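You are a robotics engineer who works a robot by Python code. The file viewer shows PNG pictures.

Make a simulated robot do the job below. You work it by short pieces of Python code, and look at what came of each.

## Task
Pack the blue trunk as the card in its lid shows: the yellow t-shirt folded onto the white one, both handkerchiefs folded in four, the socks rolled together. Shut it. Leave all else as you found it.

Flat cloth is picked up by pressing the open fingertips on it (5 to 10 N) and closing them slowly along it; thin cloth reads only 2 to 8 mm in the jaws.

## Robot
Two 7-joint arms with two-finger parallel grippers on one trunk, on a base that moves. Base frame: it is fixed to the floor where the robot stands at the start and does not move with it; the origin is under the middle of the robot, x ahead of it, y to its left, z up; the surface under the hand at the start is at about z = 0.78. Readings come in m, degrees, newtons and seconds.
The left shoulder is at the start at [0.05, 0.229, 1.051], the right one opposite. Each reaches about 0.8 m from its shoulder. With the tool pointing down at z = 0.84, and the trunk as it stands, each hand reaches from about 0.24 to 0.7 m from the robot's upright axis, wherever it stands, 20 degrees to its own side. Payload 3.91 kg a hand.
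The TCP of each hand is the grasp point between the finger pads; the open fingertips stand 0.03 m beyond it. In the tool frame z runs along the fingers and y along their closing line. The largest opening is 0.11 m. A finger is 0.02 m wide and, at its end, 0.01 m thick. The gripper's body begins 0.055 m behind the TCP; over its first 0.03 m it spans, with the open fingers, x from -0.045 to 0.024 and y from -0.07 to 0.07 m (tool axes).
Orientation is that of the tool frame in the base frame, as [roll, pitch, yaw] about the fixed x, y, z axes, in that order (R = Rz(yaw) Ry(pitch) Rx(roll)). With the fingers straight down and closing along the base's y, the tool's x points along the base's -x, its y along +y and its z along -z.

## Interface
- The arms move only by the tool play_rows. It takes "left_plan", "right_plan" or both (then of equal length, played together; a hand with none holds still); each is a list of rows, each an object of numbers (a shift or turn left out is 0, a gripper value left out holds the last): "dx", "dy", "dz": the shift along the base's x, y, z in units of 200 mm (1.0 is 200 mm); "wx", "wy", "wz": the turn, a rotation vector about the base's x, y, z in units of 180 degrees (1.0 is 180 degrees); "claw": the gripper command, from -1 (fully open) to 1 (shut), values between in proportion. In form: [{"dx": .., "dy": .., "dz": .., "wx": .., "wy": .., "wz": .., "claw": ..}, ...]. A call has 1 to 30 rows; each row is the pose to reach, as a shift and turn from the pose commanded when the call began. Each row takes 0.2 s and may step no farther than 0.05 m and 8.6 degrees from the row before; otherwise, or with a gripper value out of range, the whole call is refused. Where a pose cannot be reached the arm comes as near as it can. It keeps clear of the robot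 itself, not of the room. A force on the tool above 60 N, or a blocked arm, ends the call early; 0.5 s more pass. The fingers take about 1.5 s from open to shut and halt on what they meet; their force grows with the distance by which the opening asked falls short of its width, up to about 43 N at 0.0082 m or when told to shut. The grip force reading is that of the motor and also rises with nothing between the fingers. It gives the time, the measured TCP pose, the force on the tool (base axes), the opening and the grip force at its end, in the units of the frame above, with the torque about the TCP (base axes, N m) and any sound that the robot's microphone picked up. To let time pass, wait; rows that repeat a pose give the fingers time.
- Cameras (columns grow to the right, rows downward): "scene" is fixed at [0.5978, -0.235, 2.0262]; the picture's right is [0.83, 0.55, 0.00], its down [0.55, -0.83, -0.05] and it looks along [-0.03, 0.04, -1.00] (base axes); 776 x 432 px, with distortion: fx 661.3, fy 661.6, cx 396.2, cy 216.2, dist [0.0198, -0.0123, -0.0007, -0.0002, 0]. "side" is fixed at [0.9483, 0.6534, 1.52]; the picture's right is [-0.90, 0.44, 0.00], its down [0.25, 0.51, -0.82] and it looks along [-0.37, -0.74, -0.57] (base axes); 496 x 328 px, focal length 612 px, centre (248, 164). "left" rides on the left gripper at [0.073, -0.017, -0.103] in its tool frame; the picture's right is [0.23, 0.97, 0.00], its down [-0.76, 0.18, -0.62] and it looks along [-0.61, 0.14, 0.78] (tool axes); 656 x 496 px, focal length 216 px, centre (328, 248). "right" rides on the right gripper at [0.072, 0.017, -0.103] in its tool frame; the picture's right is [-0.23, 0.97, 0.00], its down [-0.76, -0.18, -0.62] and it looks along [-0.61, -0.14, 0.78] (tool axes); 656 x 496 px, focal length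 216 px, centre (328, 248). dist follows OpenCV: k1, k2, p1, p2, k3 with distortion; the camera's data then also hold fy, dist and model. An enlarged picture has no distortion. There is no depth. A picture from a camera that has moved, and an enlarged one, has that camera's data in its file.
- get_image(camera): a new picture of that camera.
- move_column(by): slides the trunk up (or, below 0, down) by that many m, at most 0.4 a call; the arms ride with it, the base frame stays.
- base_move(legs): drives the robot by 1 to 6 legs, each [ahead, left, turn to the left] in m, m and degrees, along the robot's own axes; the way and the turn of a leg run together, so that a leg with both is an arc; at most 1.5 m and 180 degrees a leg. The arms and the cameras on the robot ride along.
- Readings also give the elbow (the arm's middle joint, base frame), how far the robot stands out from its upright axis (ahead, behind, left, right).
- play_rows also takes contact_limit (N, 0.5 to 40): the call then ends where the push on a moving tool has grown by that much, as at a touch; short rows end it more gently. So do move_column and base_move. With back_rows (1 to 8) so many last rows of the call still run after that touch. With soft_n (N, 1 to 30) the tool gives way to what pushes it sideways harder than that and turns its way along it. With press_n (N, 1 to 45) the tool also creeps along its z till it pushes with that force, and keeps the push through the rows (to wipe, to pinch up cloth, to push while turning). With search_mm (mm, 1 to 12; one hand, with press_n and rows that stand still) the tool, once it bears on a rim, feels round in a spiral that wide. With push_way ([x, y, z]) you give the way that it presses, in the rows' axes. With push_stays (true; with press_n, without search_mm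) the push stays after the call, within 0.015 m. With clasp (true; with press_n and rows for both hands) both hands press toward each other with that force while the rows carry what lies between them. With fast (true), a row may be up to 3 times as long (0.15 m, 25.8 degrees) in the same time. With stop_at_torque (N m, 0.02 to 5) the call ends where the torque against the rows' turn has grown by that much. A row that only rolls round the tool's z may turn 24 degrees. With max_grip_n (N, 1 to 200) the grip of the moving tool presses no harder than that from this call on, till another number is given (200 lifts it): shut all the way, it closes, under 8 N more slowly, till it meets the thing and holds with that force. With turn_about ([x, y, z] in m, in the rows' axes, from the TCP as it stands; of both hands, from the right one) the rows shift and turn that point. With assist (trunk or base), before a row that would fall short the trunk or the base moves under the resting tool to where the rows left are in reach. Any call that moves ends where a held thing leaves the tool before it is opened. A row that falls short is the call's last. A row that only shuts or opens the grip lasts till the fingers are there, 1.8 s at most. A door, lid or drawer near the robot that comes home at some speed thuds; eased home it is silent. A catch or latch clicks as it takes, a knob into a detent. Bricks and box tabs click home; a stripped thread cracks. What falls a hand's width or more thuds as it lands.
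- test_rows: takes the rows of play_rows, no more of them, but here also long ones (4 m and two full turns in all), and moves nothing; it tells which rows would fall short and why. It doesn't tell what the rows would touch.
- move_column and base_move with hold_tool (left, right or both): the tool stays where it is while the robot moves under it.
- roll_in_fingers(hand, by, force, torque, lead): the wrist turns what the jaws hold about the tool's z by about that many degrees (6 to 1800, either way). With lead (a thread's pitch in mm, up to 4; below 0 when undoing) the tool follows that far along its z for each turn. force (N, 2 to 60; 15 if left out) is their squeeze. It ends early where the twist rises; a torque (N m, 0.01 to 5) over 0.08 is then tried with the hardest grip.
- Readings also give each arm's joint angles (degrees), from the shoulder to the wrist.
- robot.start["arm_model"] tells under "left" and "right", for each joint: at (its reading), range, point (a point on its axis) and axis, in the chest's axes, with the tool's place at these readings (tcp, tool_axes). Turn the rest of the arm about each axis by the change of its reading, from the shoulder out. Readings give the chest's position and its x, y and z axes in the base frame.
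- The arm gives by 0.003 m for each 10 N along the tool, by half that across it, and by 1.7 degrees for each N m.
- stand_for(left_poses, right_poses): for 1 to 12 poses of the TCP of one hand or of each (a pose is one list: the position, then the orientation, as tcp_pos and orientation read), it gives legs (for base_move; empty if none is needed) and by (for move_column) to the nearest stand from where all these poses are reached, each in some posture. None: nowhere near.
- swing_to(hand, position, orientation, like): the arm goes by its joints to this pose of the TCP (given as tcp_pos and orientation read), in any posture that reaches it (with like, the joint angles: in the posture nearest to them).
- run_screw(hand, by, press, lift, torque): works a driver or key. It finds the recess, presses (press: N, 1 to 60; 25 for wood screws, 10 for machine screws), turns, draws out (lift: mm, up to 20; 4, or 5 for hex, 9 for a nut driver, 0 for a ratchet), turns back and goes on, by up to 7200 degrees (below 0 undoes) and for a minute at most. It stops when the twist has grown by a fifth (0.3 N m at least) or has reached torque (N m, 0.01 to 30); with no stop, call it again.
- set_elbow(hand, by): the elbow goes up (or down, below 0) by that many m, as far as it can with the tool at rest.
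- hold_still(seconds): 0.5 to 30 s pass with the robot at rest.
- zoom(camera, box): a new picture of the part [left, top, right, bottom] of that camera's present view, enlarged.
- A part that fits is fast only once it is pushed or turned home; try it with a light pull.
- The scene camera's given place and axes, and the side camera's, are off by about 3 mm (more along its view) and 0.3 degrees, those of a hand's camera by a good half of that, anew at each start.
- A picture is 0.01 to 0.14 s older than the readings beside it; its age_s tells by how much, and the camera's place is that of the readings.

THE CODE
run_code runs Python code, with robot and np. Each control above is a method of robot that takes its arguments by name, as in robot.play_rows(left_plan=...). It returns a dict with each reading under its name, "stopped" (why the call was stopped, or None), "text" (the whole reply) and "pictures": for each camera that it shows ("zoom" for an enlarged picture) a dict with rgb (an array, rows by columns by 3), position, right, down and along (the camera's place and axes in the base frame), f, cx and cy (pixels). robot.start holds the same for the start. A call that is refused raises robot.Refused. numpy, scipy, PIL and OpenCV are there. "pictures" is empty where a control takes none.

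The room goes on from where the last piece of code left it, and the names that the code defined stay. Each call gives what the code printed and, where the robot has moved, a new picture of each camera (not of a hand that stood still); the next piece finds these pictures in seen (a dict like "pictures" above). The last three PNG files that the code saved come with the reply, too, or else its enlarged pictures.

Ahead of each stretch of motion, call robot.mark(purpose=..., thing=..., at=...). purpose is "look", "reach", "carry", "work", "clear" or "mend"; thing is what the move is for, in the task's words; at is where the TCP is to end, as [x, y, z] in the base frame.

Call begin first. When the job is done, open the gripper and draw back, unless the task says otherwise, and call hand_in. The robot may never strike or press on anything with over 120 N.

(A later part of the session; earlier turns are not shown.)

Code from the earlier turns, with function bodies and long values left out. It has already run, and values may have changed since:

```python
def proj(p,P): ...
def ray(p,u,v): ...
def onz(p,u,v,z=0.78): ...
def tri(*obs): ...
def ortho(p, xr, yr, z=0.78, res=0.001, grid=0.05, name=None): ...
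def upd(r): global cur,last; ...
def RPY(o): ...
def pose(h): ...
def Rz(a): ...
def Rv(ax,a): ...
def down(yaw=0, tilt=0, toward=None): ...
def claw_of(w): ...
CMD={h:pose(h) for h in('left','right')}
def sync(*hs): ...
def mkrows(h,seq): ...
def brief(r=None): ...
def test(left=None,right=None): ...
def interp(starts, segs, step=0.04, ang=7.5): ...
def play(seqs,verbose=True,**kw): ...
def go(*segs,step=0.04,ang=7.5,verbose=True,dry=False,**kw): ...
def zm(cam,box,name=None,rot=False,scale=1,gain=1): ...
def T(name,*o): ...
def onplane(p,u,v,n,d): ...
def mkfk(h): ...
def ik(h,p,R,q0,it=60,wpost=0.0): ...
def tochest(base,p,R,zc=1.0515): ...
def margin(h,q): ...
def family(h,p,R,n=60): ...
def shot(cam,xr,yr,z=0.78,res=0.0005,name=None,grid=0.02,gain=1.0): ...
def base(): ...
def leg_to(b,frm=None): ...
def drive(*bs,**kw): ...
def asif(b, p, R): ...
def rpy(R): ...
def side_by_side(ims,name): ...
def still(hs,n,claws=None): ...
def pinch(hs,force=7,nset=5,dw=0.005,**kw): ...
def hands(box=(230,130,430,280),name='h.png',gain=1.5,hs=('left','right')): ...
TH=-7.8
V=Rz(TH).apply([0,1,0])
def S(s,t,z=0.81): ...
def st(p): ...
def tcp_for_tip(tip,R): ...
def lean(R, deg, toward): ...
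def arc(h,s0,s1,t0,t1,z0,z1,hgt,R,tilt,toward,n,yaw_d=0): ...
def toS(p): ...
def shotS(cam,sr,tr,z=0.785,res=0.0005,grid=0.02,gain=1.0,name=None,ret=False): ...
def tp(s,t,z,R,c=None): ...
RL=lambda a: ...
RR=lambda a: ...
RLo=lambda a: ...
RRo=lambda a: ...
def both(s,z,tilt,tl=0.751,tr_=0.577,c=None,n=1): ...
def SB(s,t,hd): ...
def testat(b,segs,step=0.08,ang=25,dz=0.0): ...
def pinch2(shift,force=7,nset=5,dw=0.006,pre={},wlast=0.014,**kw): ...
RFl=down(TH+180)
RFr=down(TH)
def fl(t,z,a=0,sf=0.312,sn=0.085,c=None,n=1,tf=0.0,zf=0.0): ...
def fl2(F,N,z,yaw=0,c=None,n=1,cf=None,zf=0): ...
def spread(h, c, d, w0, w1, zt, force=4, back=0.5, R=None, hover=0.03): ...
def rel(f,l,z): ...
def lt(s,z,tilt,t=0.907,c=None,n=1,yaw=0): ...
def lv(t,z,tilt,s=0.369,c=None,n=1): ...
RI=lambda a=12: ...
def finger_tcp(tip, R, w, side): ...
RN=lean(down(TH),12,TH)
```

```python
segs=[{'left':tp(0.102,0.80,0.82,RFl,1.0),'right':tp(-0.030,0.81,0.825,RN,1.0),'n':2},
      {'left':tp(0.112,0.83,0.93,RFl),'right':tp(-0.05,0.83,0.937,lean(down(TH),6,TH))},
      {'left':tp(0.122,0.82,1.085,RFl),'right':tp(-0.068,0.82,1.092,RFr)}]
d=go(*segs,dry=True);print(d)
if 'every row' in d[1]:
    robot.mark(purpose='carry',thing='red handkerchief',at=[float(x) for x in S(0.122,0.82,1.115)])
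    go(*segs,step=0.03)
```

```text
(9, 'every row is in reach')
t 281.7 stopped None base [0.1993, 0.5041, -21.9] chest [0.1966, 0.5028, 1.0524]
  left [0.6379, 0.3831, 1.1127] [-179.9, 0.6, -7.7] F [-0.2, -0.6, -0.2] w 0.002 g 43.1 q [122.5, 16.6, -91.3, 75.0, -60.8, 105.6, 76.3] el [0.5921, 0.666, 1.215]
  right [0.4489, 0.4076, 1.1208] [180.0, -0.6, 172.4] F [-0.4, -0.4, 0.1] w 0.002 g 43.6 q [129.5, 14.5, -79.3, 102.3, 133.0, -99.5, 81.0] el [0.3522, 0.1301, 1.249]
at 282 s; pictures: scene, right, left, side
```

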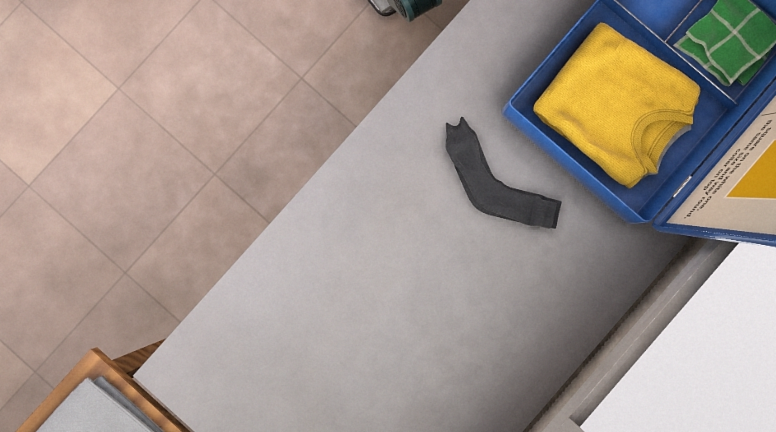

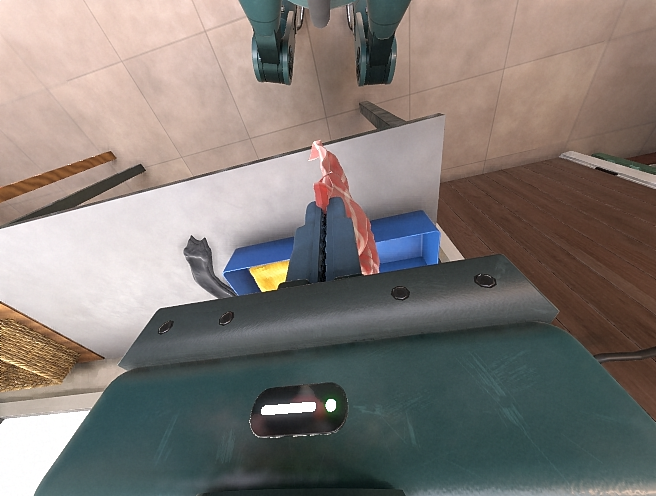

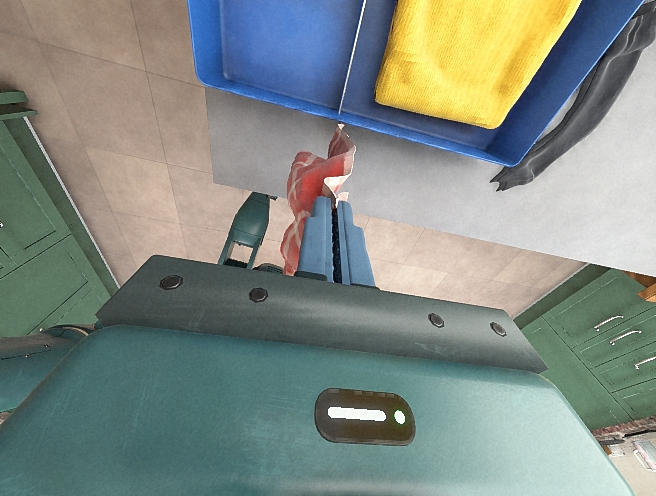

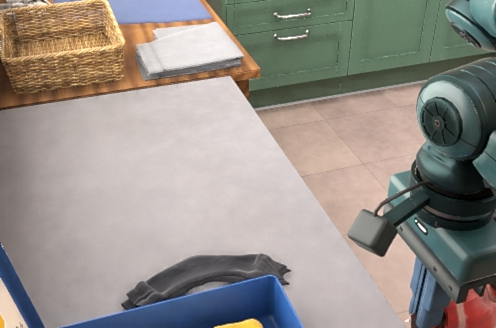

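```python
robot.mark(purpose='carry',thing='red handkerchief',at=[float(x) for x in S(0.232,0.14,1.115)])
drive(SB(-0.325,0.50,-22),SB(-0.22,0.20,-22))
for h in('left','right'):
    p,R=pose(h);print(h,st(p+R.apply([0,0,0.03])),(p+R.apply([0,0,0.03]))[2])
zm('side',(60,0,400,230),'a.png',gain=1.2)
```

```text
t 288.4 stopped None base [0.2154, -0.1944, -21.8] chest [0.2125, -0.1924, 1.0523]
  left [0.6537, -0.3118, 1.1128] [-179.9, 0.6, -7.6] F [-0.5, -0.2, 0.4] w 0.002 g 43.2 q [122.5, 16.7, -91.3, 75.1, -60.8, 105.5, 76.4] el [0.6081, -0.0289, 1.2141]
  right [0.4646, -0.2876, 1.1206] [-179.9, -0.6, 172.4] F [-0.2, -0.5, 0.5] w 0.002 g 43.3 q [129.4, 14.5, -79.3, 102.4, 132.9, -99.4, 81.0] el [0.368, -0.5651, 1.2489]
left [0.2319 0.134 ] 1.0828016906091307
right [0.0412 0.1322] 1.0906016906091307
at 289 s; pictures: scene, right, left, side, a.png
```

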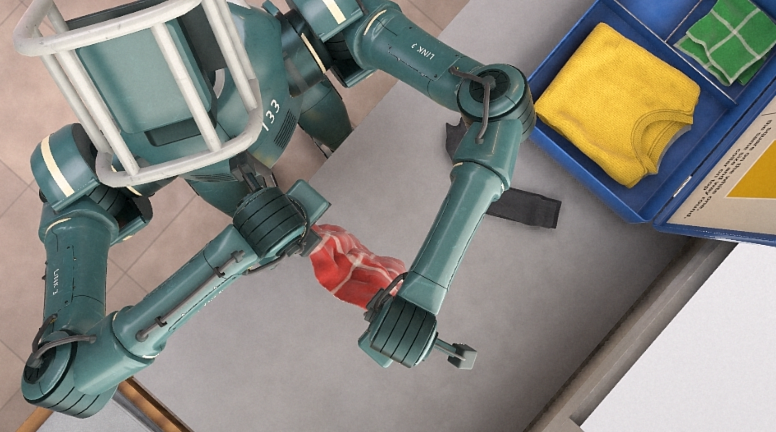

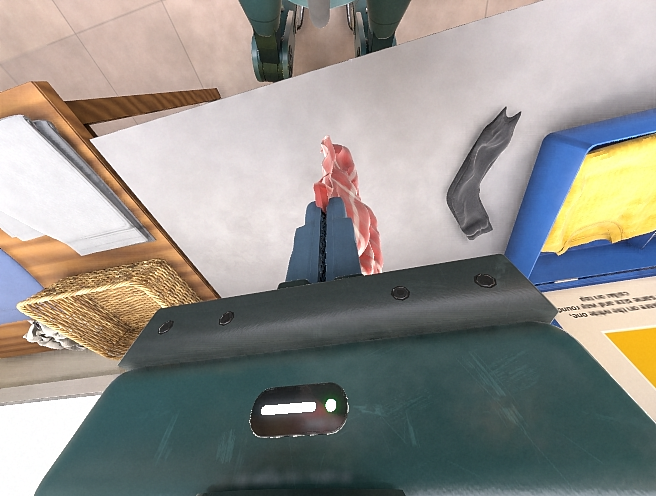

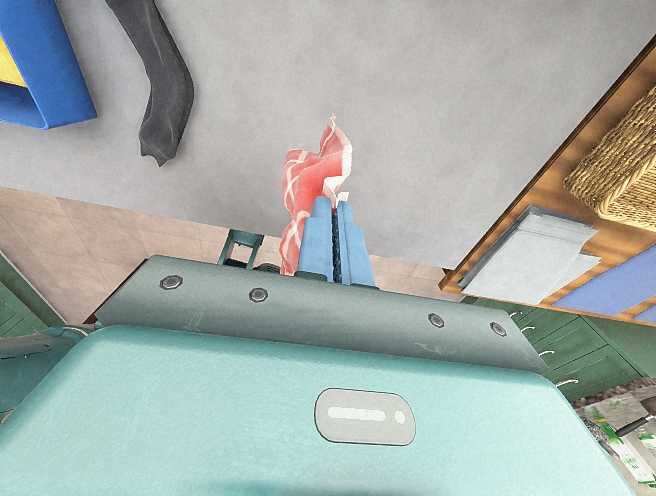

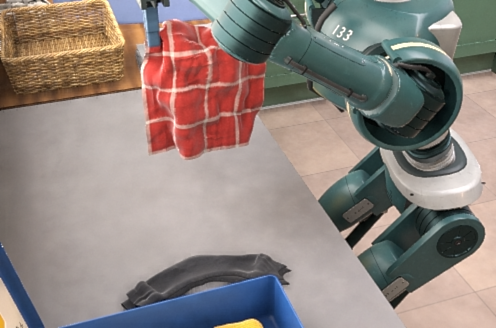

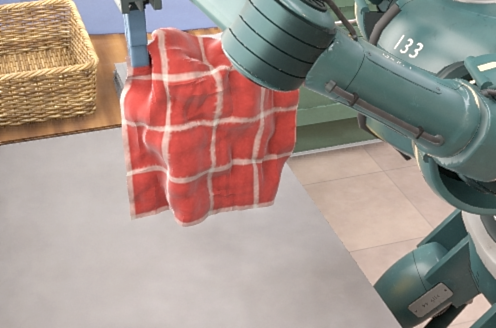

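```python
p=zm('side',(120,0,300,170),'a.png',gain=1.1,scale=2)
print(p['rgb'].shape)
ps=seen['side']
def ont(p,u,v,t):
    q=toS(p);d=ray(q,u,v);return q['position']+d*(t-q['position'][1])/d[1]
for uv in [(149,154),(249,143),(186,158),(143,66),(148,48)]:
    print(uv,ont(ps,*uv,0.135))
print(tri((ps,149,154),(seen['left'],333,115)),tri((ps,249,143),(seen['right'],326,136)))
for X in (tri((ps,149,154),(seen['left'],333,115))[0],tri((ps,249,143),(seen['right'],326,136))[0]): print(st(X),X[2])
```

```text
(328, 496, 3)
(149, 154) [0.2617 0.135  0.8672]
(249, 143) [0.058  0.135  0.8512]
(186, 158) [0.1898 0.135  0.8426]
(143, 66) [0.2553 0.135  1.0519]
(148, 48) [0.2434 0.135  1.0843]
(array([ 0.6834, -0.3152,  0.8669]), [0.00043005730844180825, 0.00043005730844184863]) (array([ 0.4681, -0.2961,  0.8403]), [0.007967575147190958, 0.007967575147191003])
[0.2621 0.1346] 0.8668812500687092
[0.0461 0.1243] 0.840285628927775
at 291 s; pictures: a.png
```

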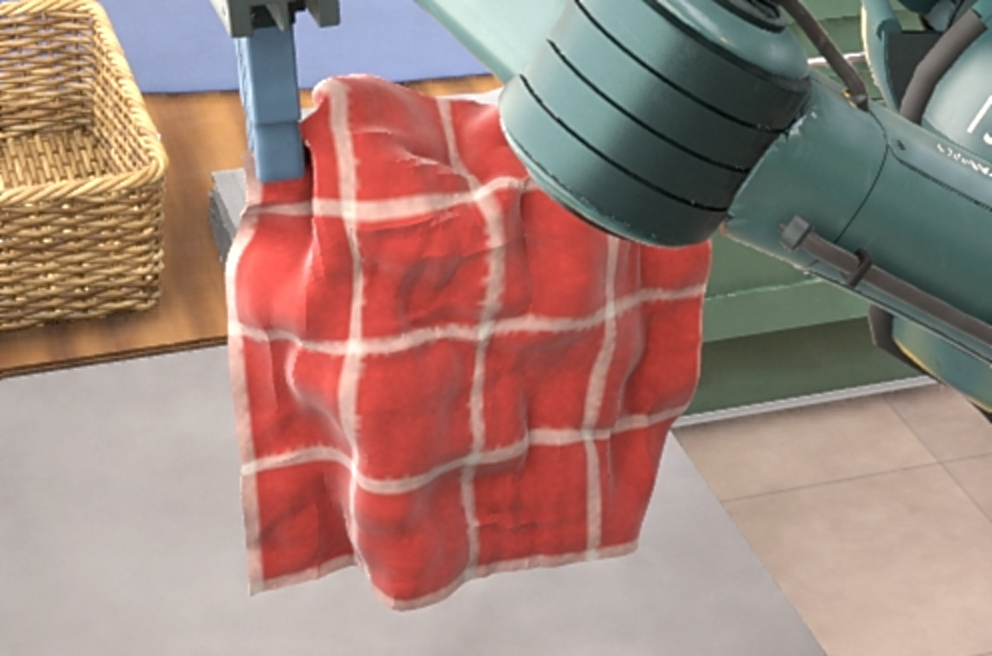

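```python
sync()
segs=[fl(-0.005,1.035,12,sf=0.312,sn=0.087,c=1.0),fl(0.03,0.99,6,sn=0.086),fl(0.11,0.93),fl(0.20,0.865),fl(0.275,0.815)]
d=go(*segs,dry=True);print(d)
if 'every row' in d[1]:
    robot.mark(purpose='work',thing='red handkerchief',at=[float(x) for x in S(0.312,0.275,0.841)])
    go(*segs,step=0.03)
    shotS('scene',(0.02,0.38),(-0.06,0.34),z=0.782,res=0.0005,grid=0.02,gain=1.2,name='a.png')
    zm('side',(60,60,360,260),'b.png',gain=1.1,scale=2)
```

```text
(16, 'every row is in reach')
t 295.8 stopped None base [0.2155, -0.1947, -21.8] chest [0.2128, -0.1934, 1.0524]
  left [0.7514, -0.1844, 0.8405] [-179.8, 0.1, -8.1] F [-3.2, -0.1, 0.2] w 0.002 g 42.6 q [100.0, 41.6, -108.0, 93.2, -83.0, 78.5, 63.5] el [0.64, 0.0879, 1.0888]
  right [0.5291, -0.1546, 0.8485] [-179.9, 0.3, 172.2] F [3.1, -1.0, 0.6] w 0.002 g 42.9 q [103.3, -14.9, -101.9, 93.9, 101.9, -74.3, 91.7] el [0.477, -0.4399, 1.116]
at 296 s; pictures: scene, right, left, side, a.png, b.png
```

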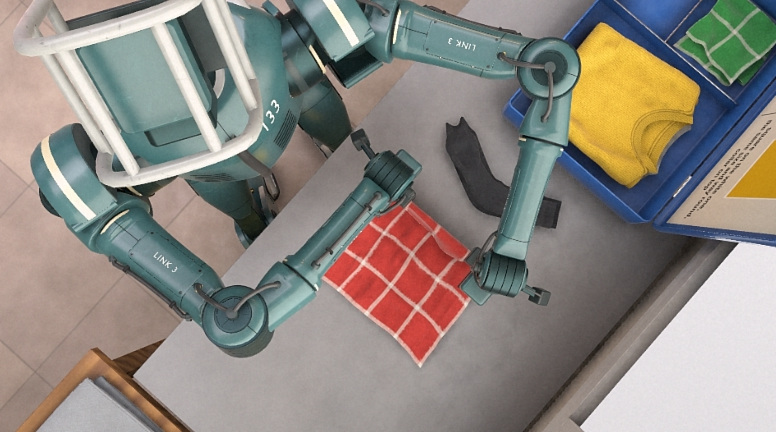

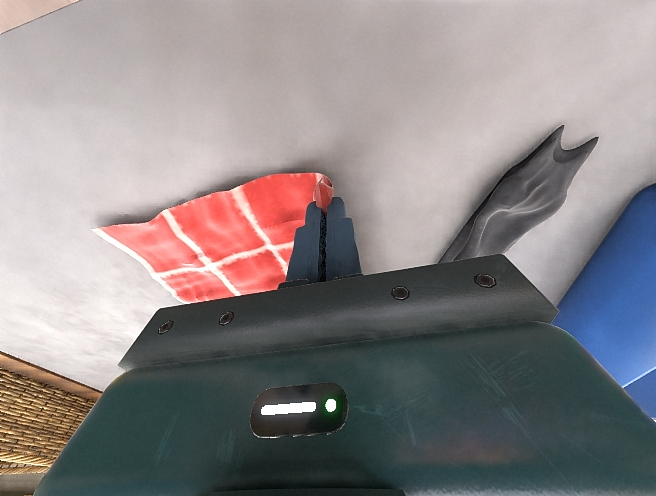

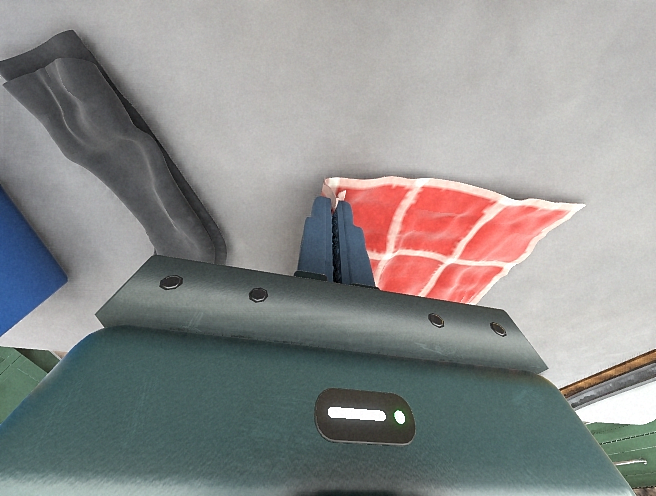

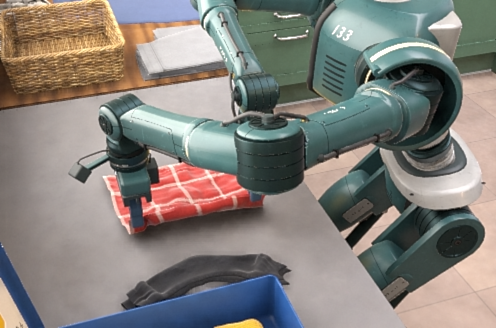

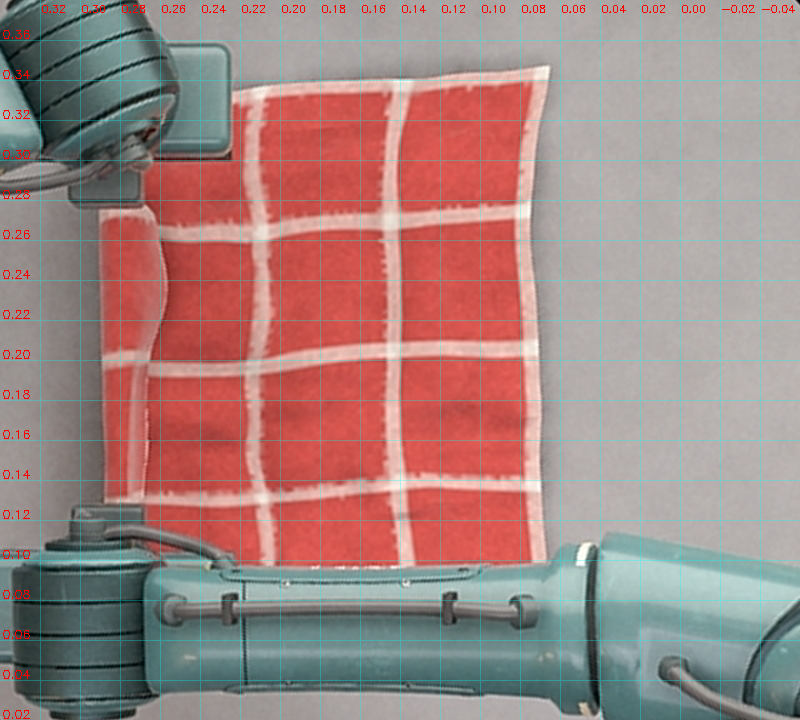

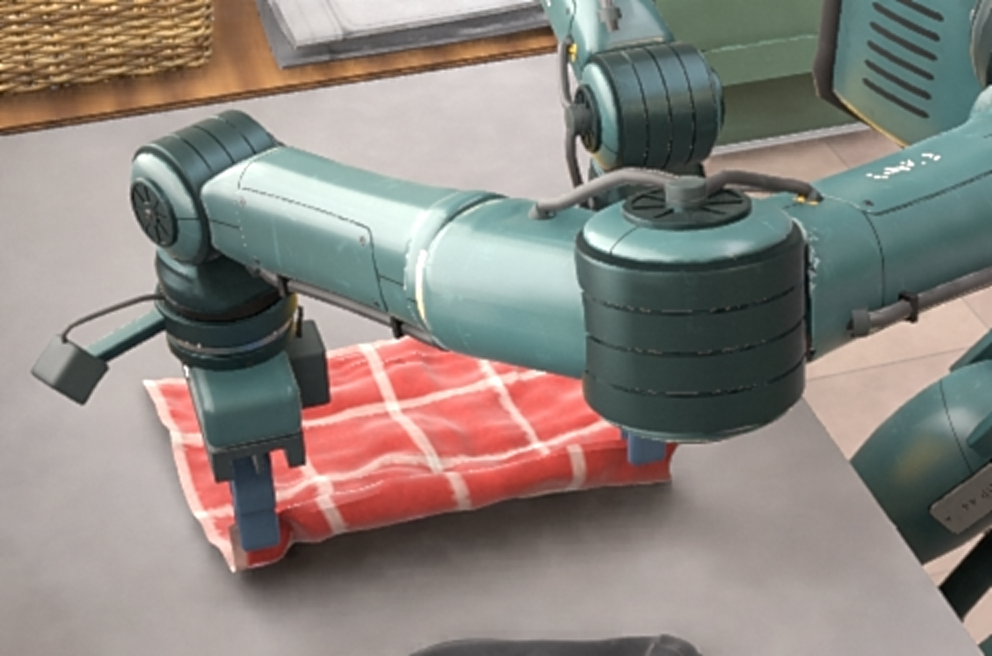

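```python
shotS('left',(0.26,0.38),(0.02,0.16),z=0.778,res=0.0002,grid=0.01,gain=1.0,name='a.png')
shotS('right',(0.02,0.14),(0.02,0.16),z=0.784,res=0.0002,grid=0.01,gain=1.0,name='b.png')
hands(box=(280,150,390,235),gain=1.1)
```

```text
at 296 s; pictures: a.png, b.png, h.png
```

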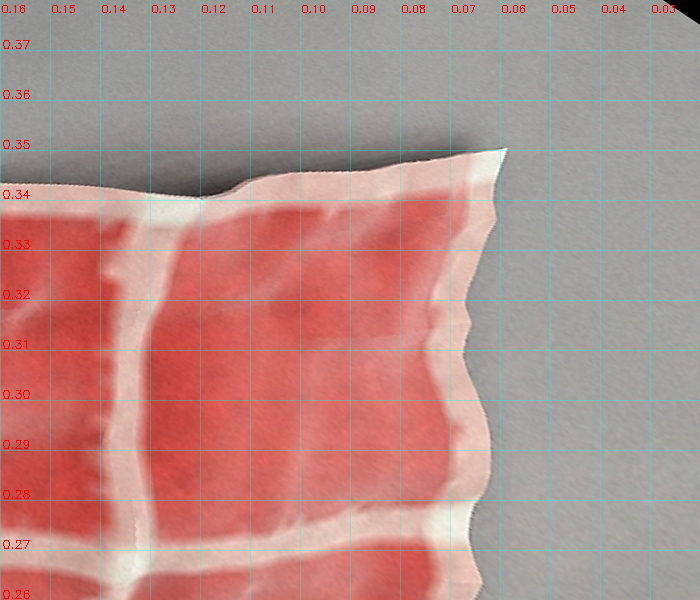

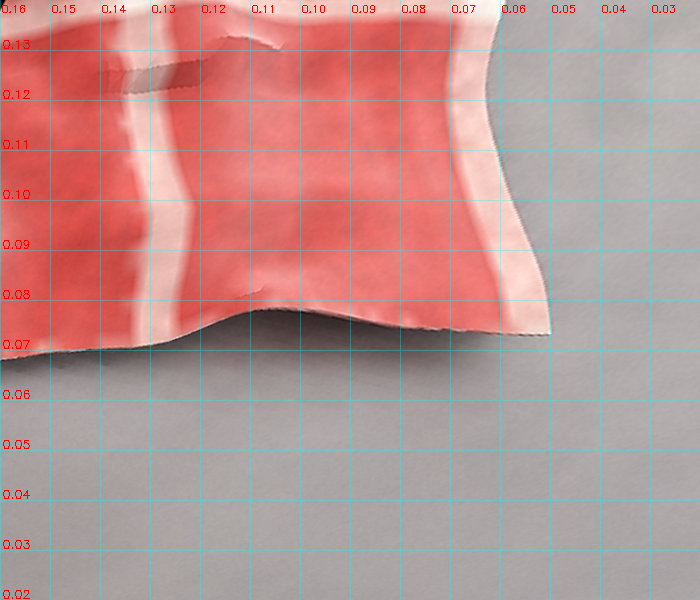

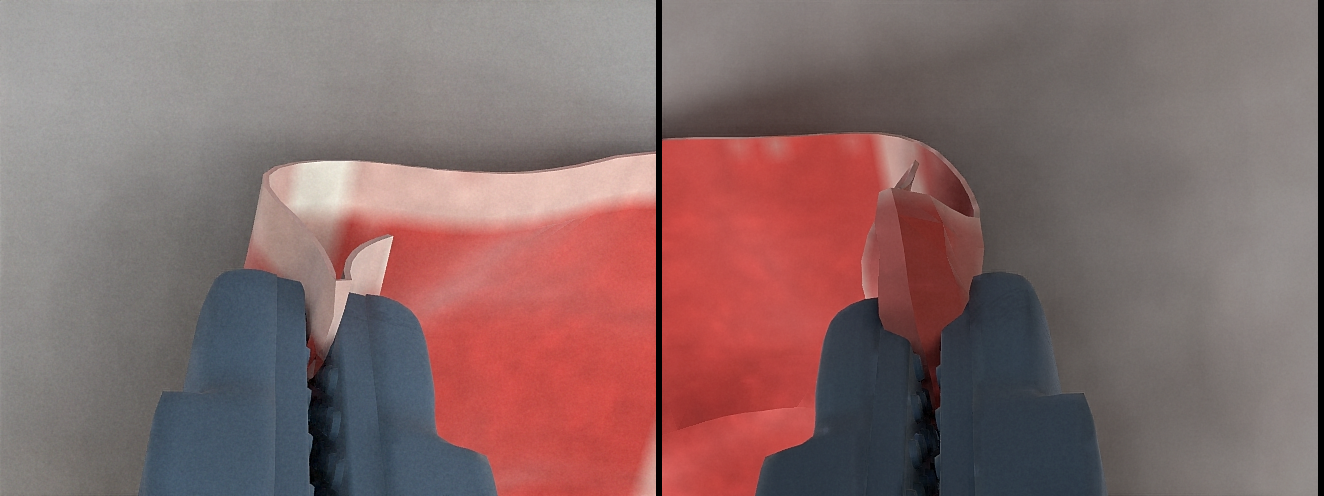

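```python
F0,N0=np.array([0.312,0.275]),np.array([0.085,0.275]);F1,N1=np.array([0.327,0.100]),np.array([0.102,0.094])
segs=[]
for f,z in [(0.09,0.84),(0.28,0.857),(0.5,0.858),(0.72,0.843),(0.9,0.815),(1.0,0.792)]:
    segs.append(fl2(F0+(F1-F0)*f,N0+(N1-N0)*f,z,c=1.0))
segs[-1]['n']=2
d=go(*segs,dry=True);print(d)
if 'every row' in d[1]:
    robot.mark(purpose='work',thing='red handkerchief, first fold',at=[float(x) for x in S(0.327,0.10,0.815)])
    go(*segs,step=0.03)
    shotS('left',(0.26,0.38),(0.02,0.22),z=0.778,res=0.00025,grid=0.01,gain=1.0,name='a.png')
    shotS('right',(0.02,0.14),(0.02,0.22),z=0.784,res=0.00025,grid=0.01,gain=1.0,name='b.png')
    shotS('scene',(0.02,0.38),(-0.02,0.26),z=0.782,res=0.0005,grid=0.02,gain=1.2,name='c.png')
```

```text
(10, 'every row is in reach')
t 298.4 stopped None base [0.2155, -0.1947, -21.8] chest [0.2128, -0.1933, 1.0528]
  left [0.7421, -0.3594, 0.8165] [-179.9, 0.4, -8.2] F [-4.6, -0.5, 0.1] w 0.002 g 43.0 q [92.8, 10.1, -104.7, 63.6, -80.7, 78.8, 65.9] el [0.6439, -0.082, 1.0631]
  right [0.5205, -0.3351, 0.8249] [179.8, 0.4, 172.2] F [4.6, -1.2, 0.8] w 0.002 g 43.7 q [102.2, 17.2, -109.1, 115.7, 93.8, -71.0, 81.8] el [0.4211, -0.603, 1.1099]
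at 298 s; pictures: scene, right, left, side, a.png, b.png, c.png
```

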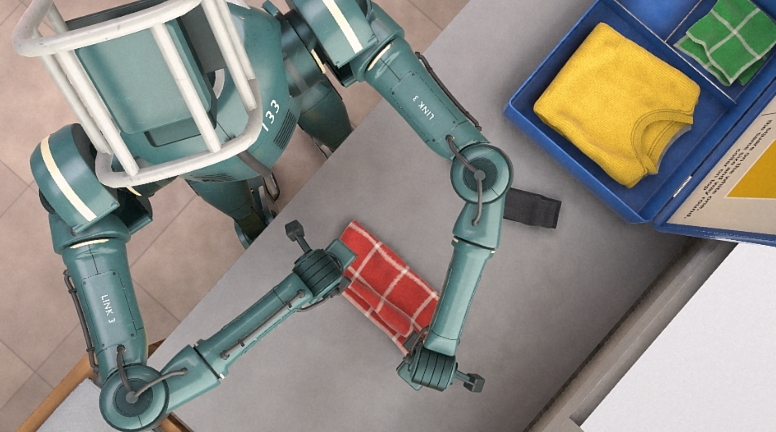

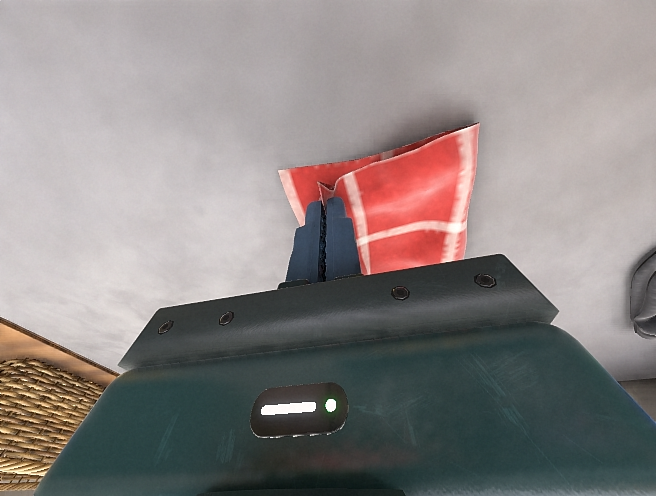

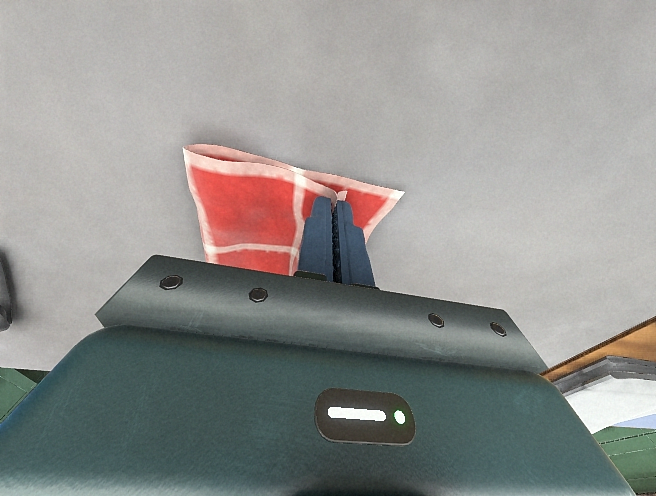

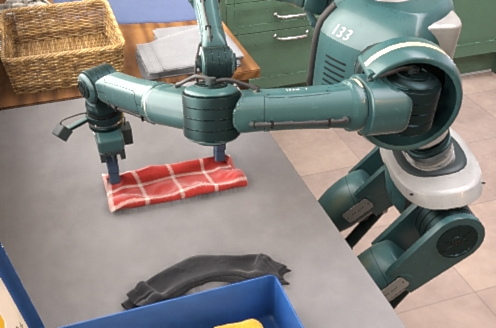

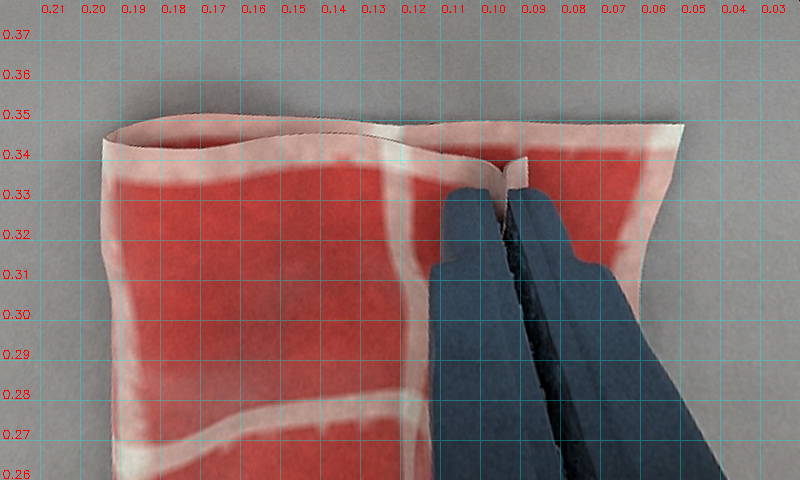

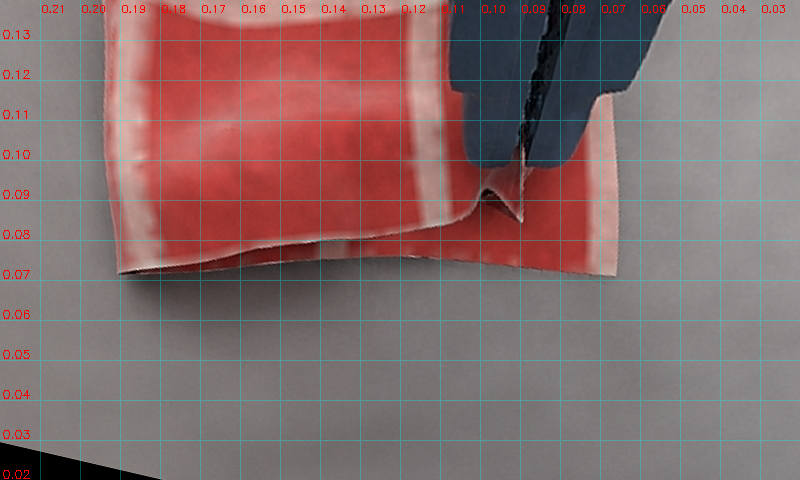

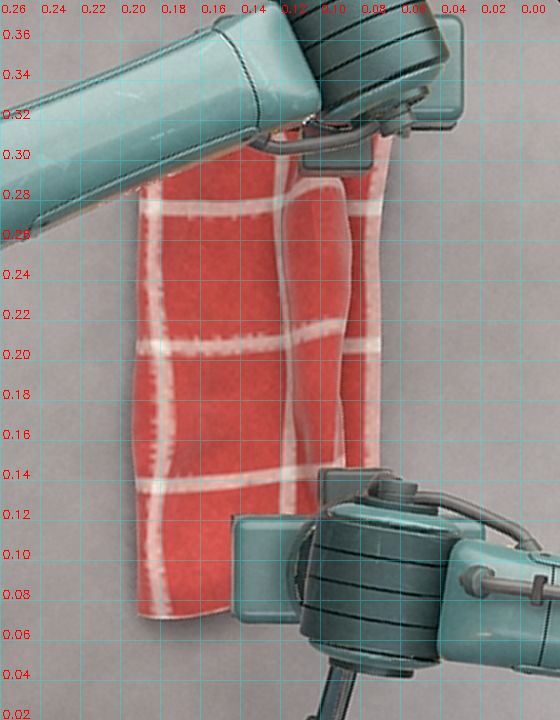

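```python
go(dict(fl2((0.325,0.099),(0.101,0.101),0.785,c=1.0),n=2),verbose=False)
w1=0.036;n=7;seqs={}
for h in('left','right'):
    p,Q=CMD[h]
    seqs[h]=[(p,Q,1.0)]*4+[(p-V*w1*0.5*min(1,max(0,i-0.3)/n),Q,claw_of(0.002+w1*i/n)) for i in range(1,n+1)]+[(p-V*w1*0.5,Q,claw_of(w1+0.002))]*2
r=play(seqs,press_n=3)
robot.mark(purpose='clear',thing='red handkerchief',at=[float(x) for x in S(0.325,0.08,0.87)])
go({'left':tp(0.325,0.081,0.84,RFl),'right':tp(0.101,0.083,0.845,RFr),'n':3})
shotS('left',(0.24,0.38),(0.02,0.22),z=0.779,res=0.00025,grid=0.01,gain=1.0,name='a.png')
shotS('right',(0.04,0.18),(0.02,0.22),z=0.785,res=0.00025,grid=0.01,gain=1.0,name='b.png')
shotS('scene',(0.02,0.38),(-0.02,0.26),z=0.782,res=0.0005,grid=0.02,gain=1.2,name='c.png')
```

```text
t 302.1 stopped None base [0.2155, -0.1947, -21.8] chest [0.2128, -0.1933, 1.0528]
  left [0.7388, -0.3774, 0.8095] [180.0, 0.2, -7.8] F [-0.2, -0.7, 0.1] w 0.0375 g 0.0 q [91.6, 6.5, -104.6, 59.5, -81.0, 78.6, 65.9] el [0.638, -0.0999, 1.0569]
  right [0.5169, -0.3451, 0.8178] [179.9, -0.1, 172.3] F [-0.2, -0.4, 0.3] w 0.0384 g 0.0 q [101.5, 19.0, -110.0, 116.4, 93.0, -70.7, 80.8] el [0.4161, -0.6111, 1.1059]
t 303.3 stopped None base [0.2155, -0.1947, -21.8] chest [0.2128, -0.1933, 1.0528]
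  left [0.7384, -0.377, 0.8694] [-179.9, 0.2, -7.8] F [-0.1, -0.5, 0.2] w 0.0375 g 0.1 q [97.1, 7.4, -101.9, 60.9, -78.3, 84.1, 66.2] el [0.6379, -0.095, 1.087]
  right [0.517, -0.3449, 0.8746] [180.0, -0.1, 172.3] F [-0.1, -0.8, 0.0] w 0.0384 g 0.0 q [106.6, 20.7, -103.9, 117.0, 100.7, -76.2, 78.9] el [0.4052, -0.616, 1.133]
at 303 s; pictures: scene, right, left, side, a.png, b.png, c.png
```

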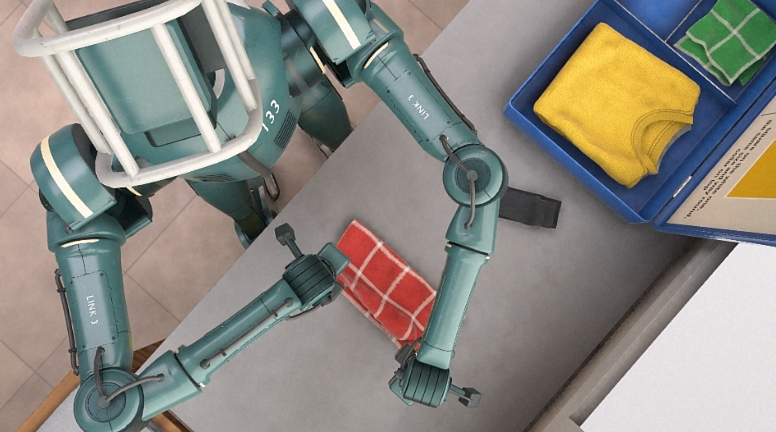

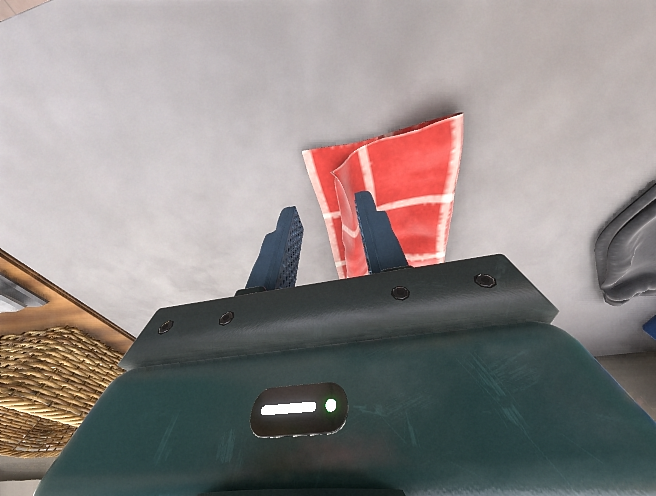

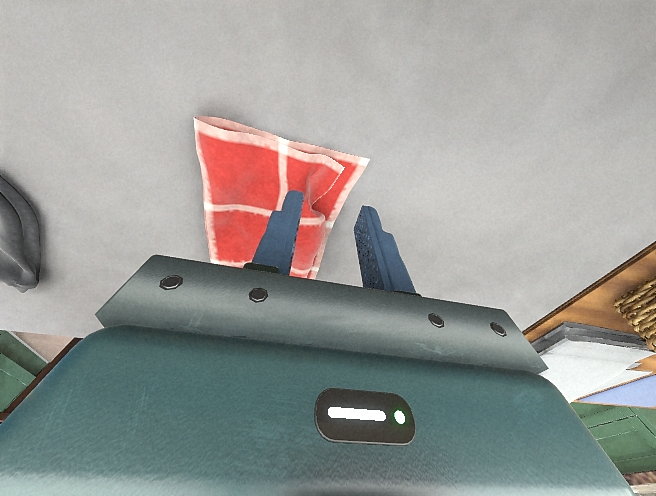

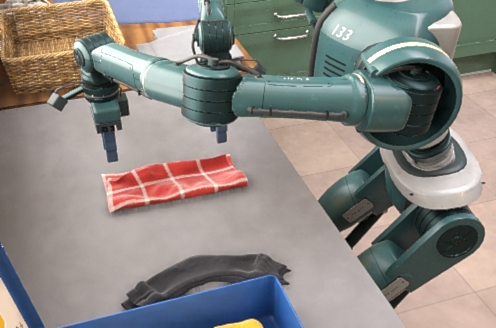

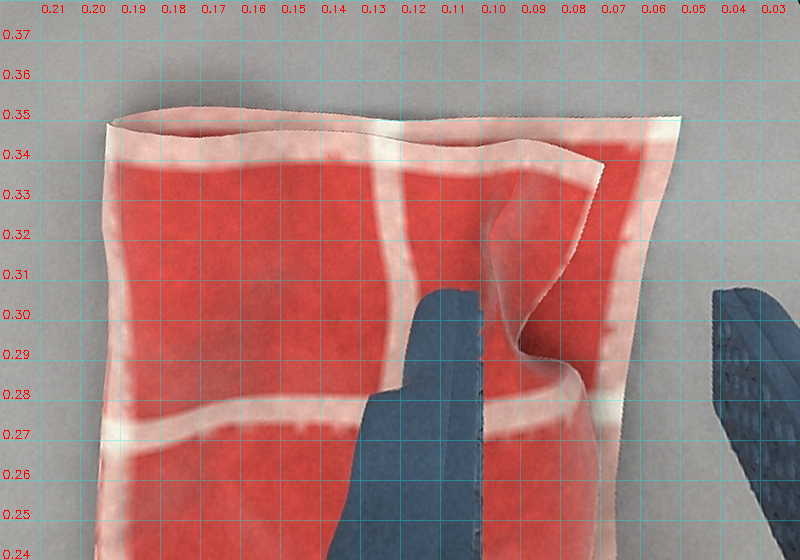

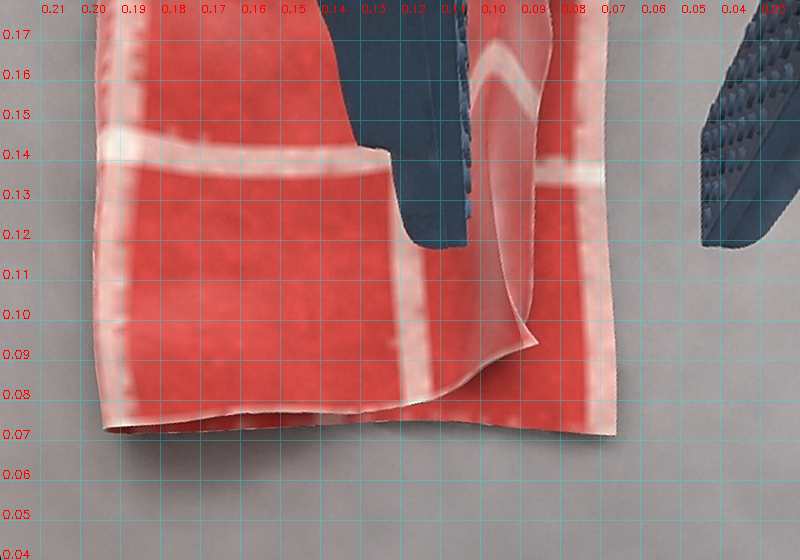

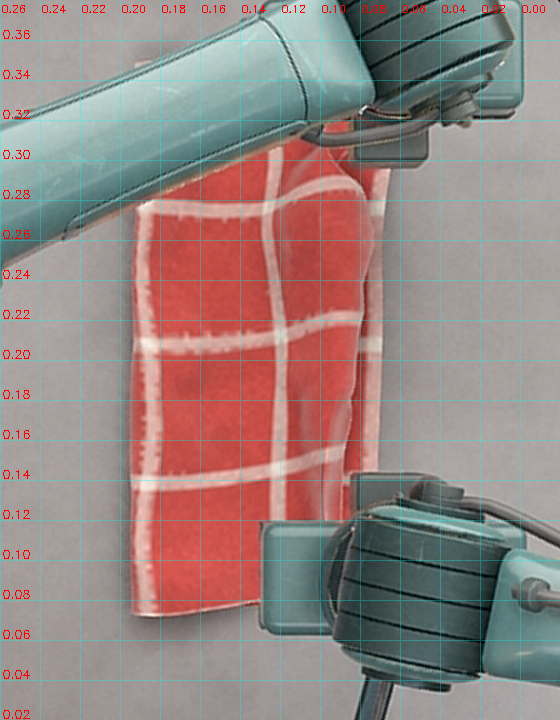

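```python
robot.mark(purpose='work',thing='red handkerchief, smooth the corners',at=[float(x) for x in S(0.312,0.09,0.81)])
w0,w1=0.008,0.046
go({'left':tp(0.312,0.116,0.812,RFl,claw_of(w0)),'right':tp(0.105,0.116,0.819,RFr,claw_of(w0)),'n':4},
   {'left':tp(0.312,0.116,0.783,RFl),'right':tp(0.105,0.116,0.790,RFr),'n':2},verbose=False)
n=8;seqs={}
for h in('left','right'):
    p,Q=CMD[h]
    seqs[h]=[(p,Q,claw_of(w0))]*6+[(p-V*(w1-w0)*0.5*min(1,(i+0.5)/n),Q,claw_of(w0+(w1-w0)*i/n)) for i in range(n+1)]+[(p-V*(w1-w0)*0.5,Q,claw_of(w1))]*2
r=play(seqs,press_n=4)
robot.mark(purpose='clear',thing='red handkerchief',at=[float(x) for x in S(0.312,0.097,0.87)])
go({'left':tp(0.312,0.097,0.84,RFl),'right':tp(0.105,0.097,0.845,RFr),'n':3})
shotS('left',(0.24,0.38),(0.02,0.22),z=0.779,res=0.00025,grid=0.01,gain=1.0,name='a.png')
shotS('right',(0.04,0.18),(0.02,0.22),z=0.785,res=0.00025,grid=0.01,gain=1.0,name='b.png')
shotS('scene',(0.02,0.38),(-0.02,0.26),z=0.782,res=0.0005,grid=0.02,gain=1.2,name='c.png')
```

```text
t 309.4 stopped None base [0.2155, -0.1947, -21.8] chest [0.2124, -0.193, 1.0532]
  left [0.7275, -0.3597, 0.8066] [-179.8, -0.4, -7.7] F [0.1, 0.2, 2.9] w 0.0459 g 0.0 q [92.1, 10.8, -104.9, 67.8, -82.9, 77.4, 70.2] el [0.645, -0.078, 1.0589]
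  right [0.5223, -0.3305, 0.8136] [179.9, 0.3, 172.2] F [0.6, 0.7, 5.0] w 0.0456 g 0.1 q [100.6, 16.0, -109.8, 114.5, 92.3, -70.4, 82.3] el [0.426, -0.5979, 1.1032]
t 311.1 stopped None base [0.2155, -0.1947, -21.8] chest [0.2127, -0.1932, 1.0532]
  left [0.7278, -0.3588, 0.8681] [179.8, 0.0, -7.7] F [0.1, -0.5, 0.3] w 0.0462 g 0.2 q [97.5, 12.0, -101.6, 69.1, -79.4, 83.2, 69.9] el [0.6451, -0.0712, 1.089]
  right [0.5233, -0.3304, 0.8724] [-180.0, 0.1, 172.2] F [-0.1, -0.7, 0.2] w 0.0459 g 0.0 q [105.8, 17.7, -103.5, 115.0, 100.3, -76.2, 80.2] el [0.4162, -0.6029, 1.131]
at 311 s; pictures: scene, right, left, side, a.png, b.png, c.png
```

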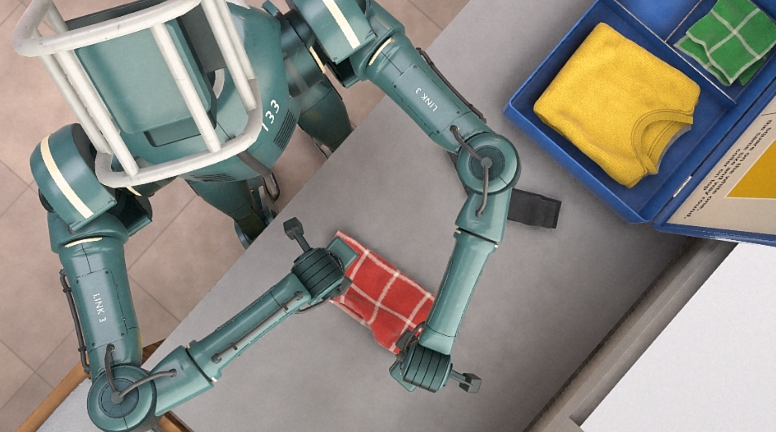

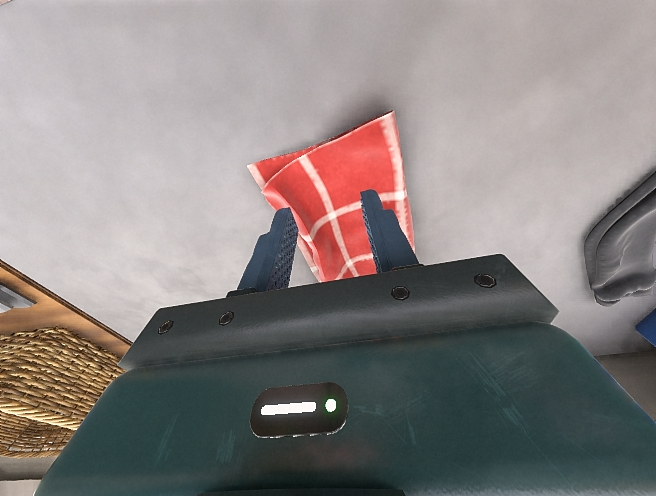

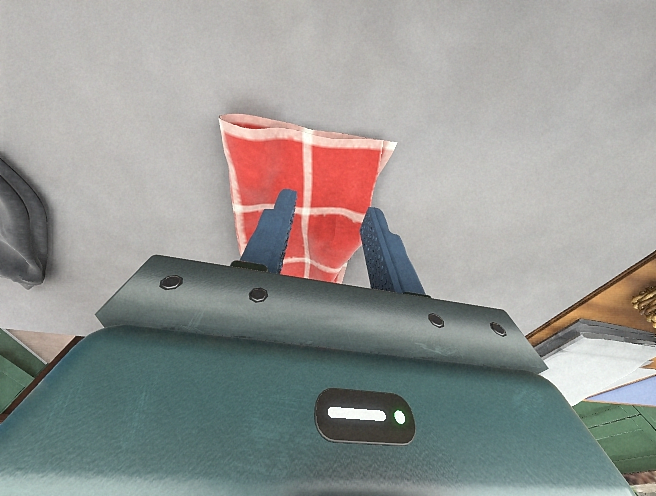

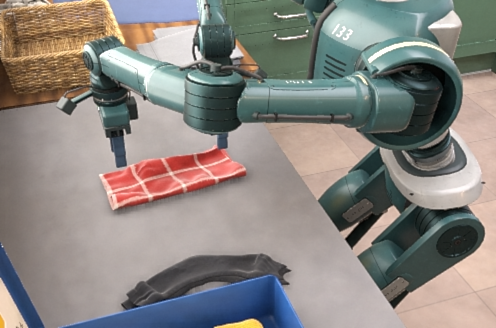

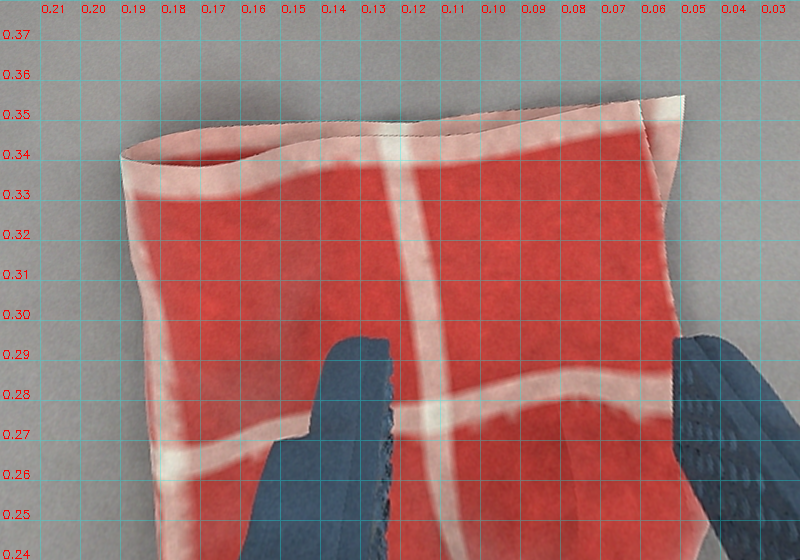

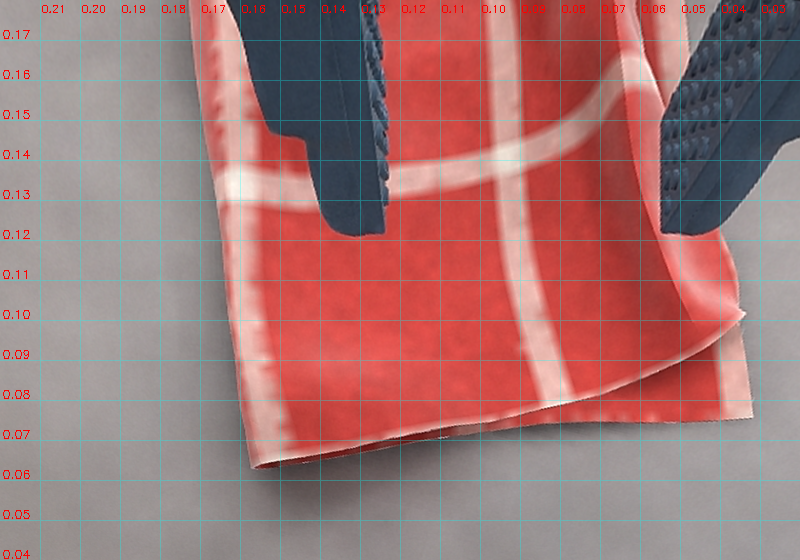

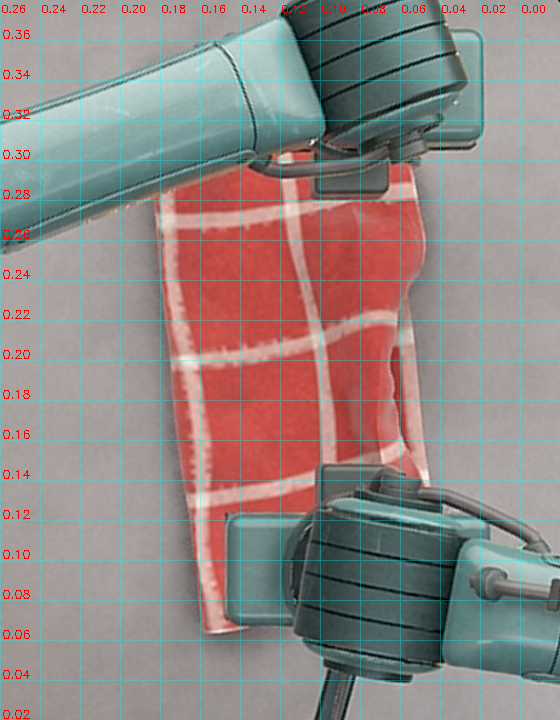

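```python
ps=zm('side',(90,125,260,225),'a.png',gain=1.0,scale=2)
pr=zm('right',(230,100,430,290),'b.png',gain=1.0,scale=1.4)
pl=zm('left',(200,100,430,290),'c.png',gain=1.0,scale=1.4)
```

```text
at 311 s; pictures: a.png, b.png, c.png
```

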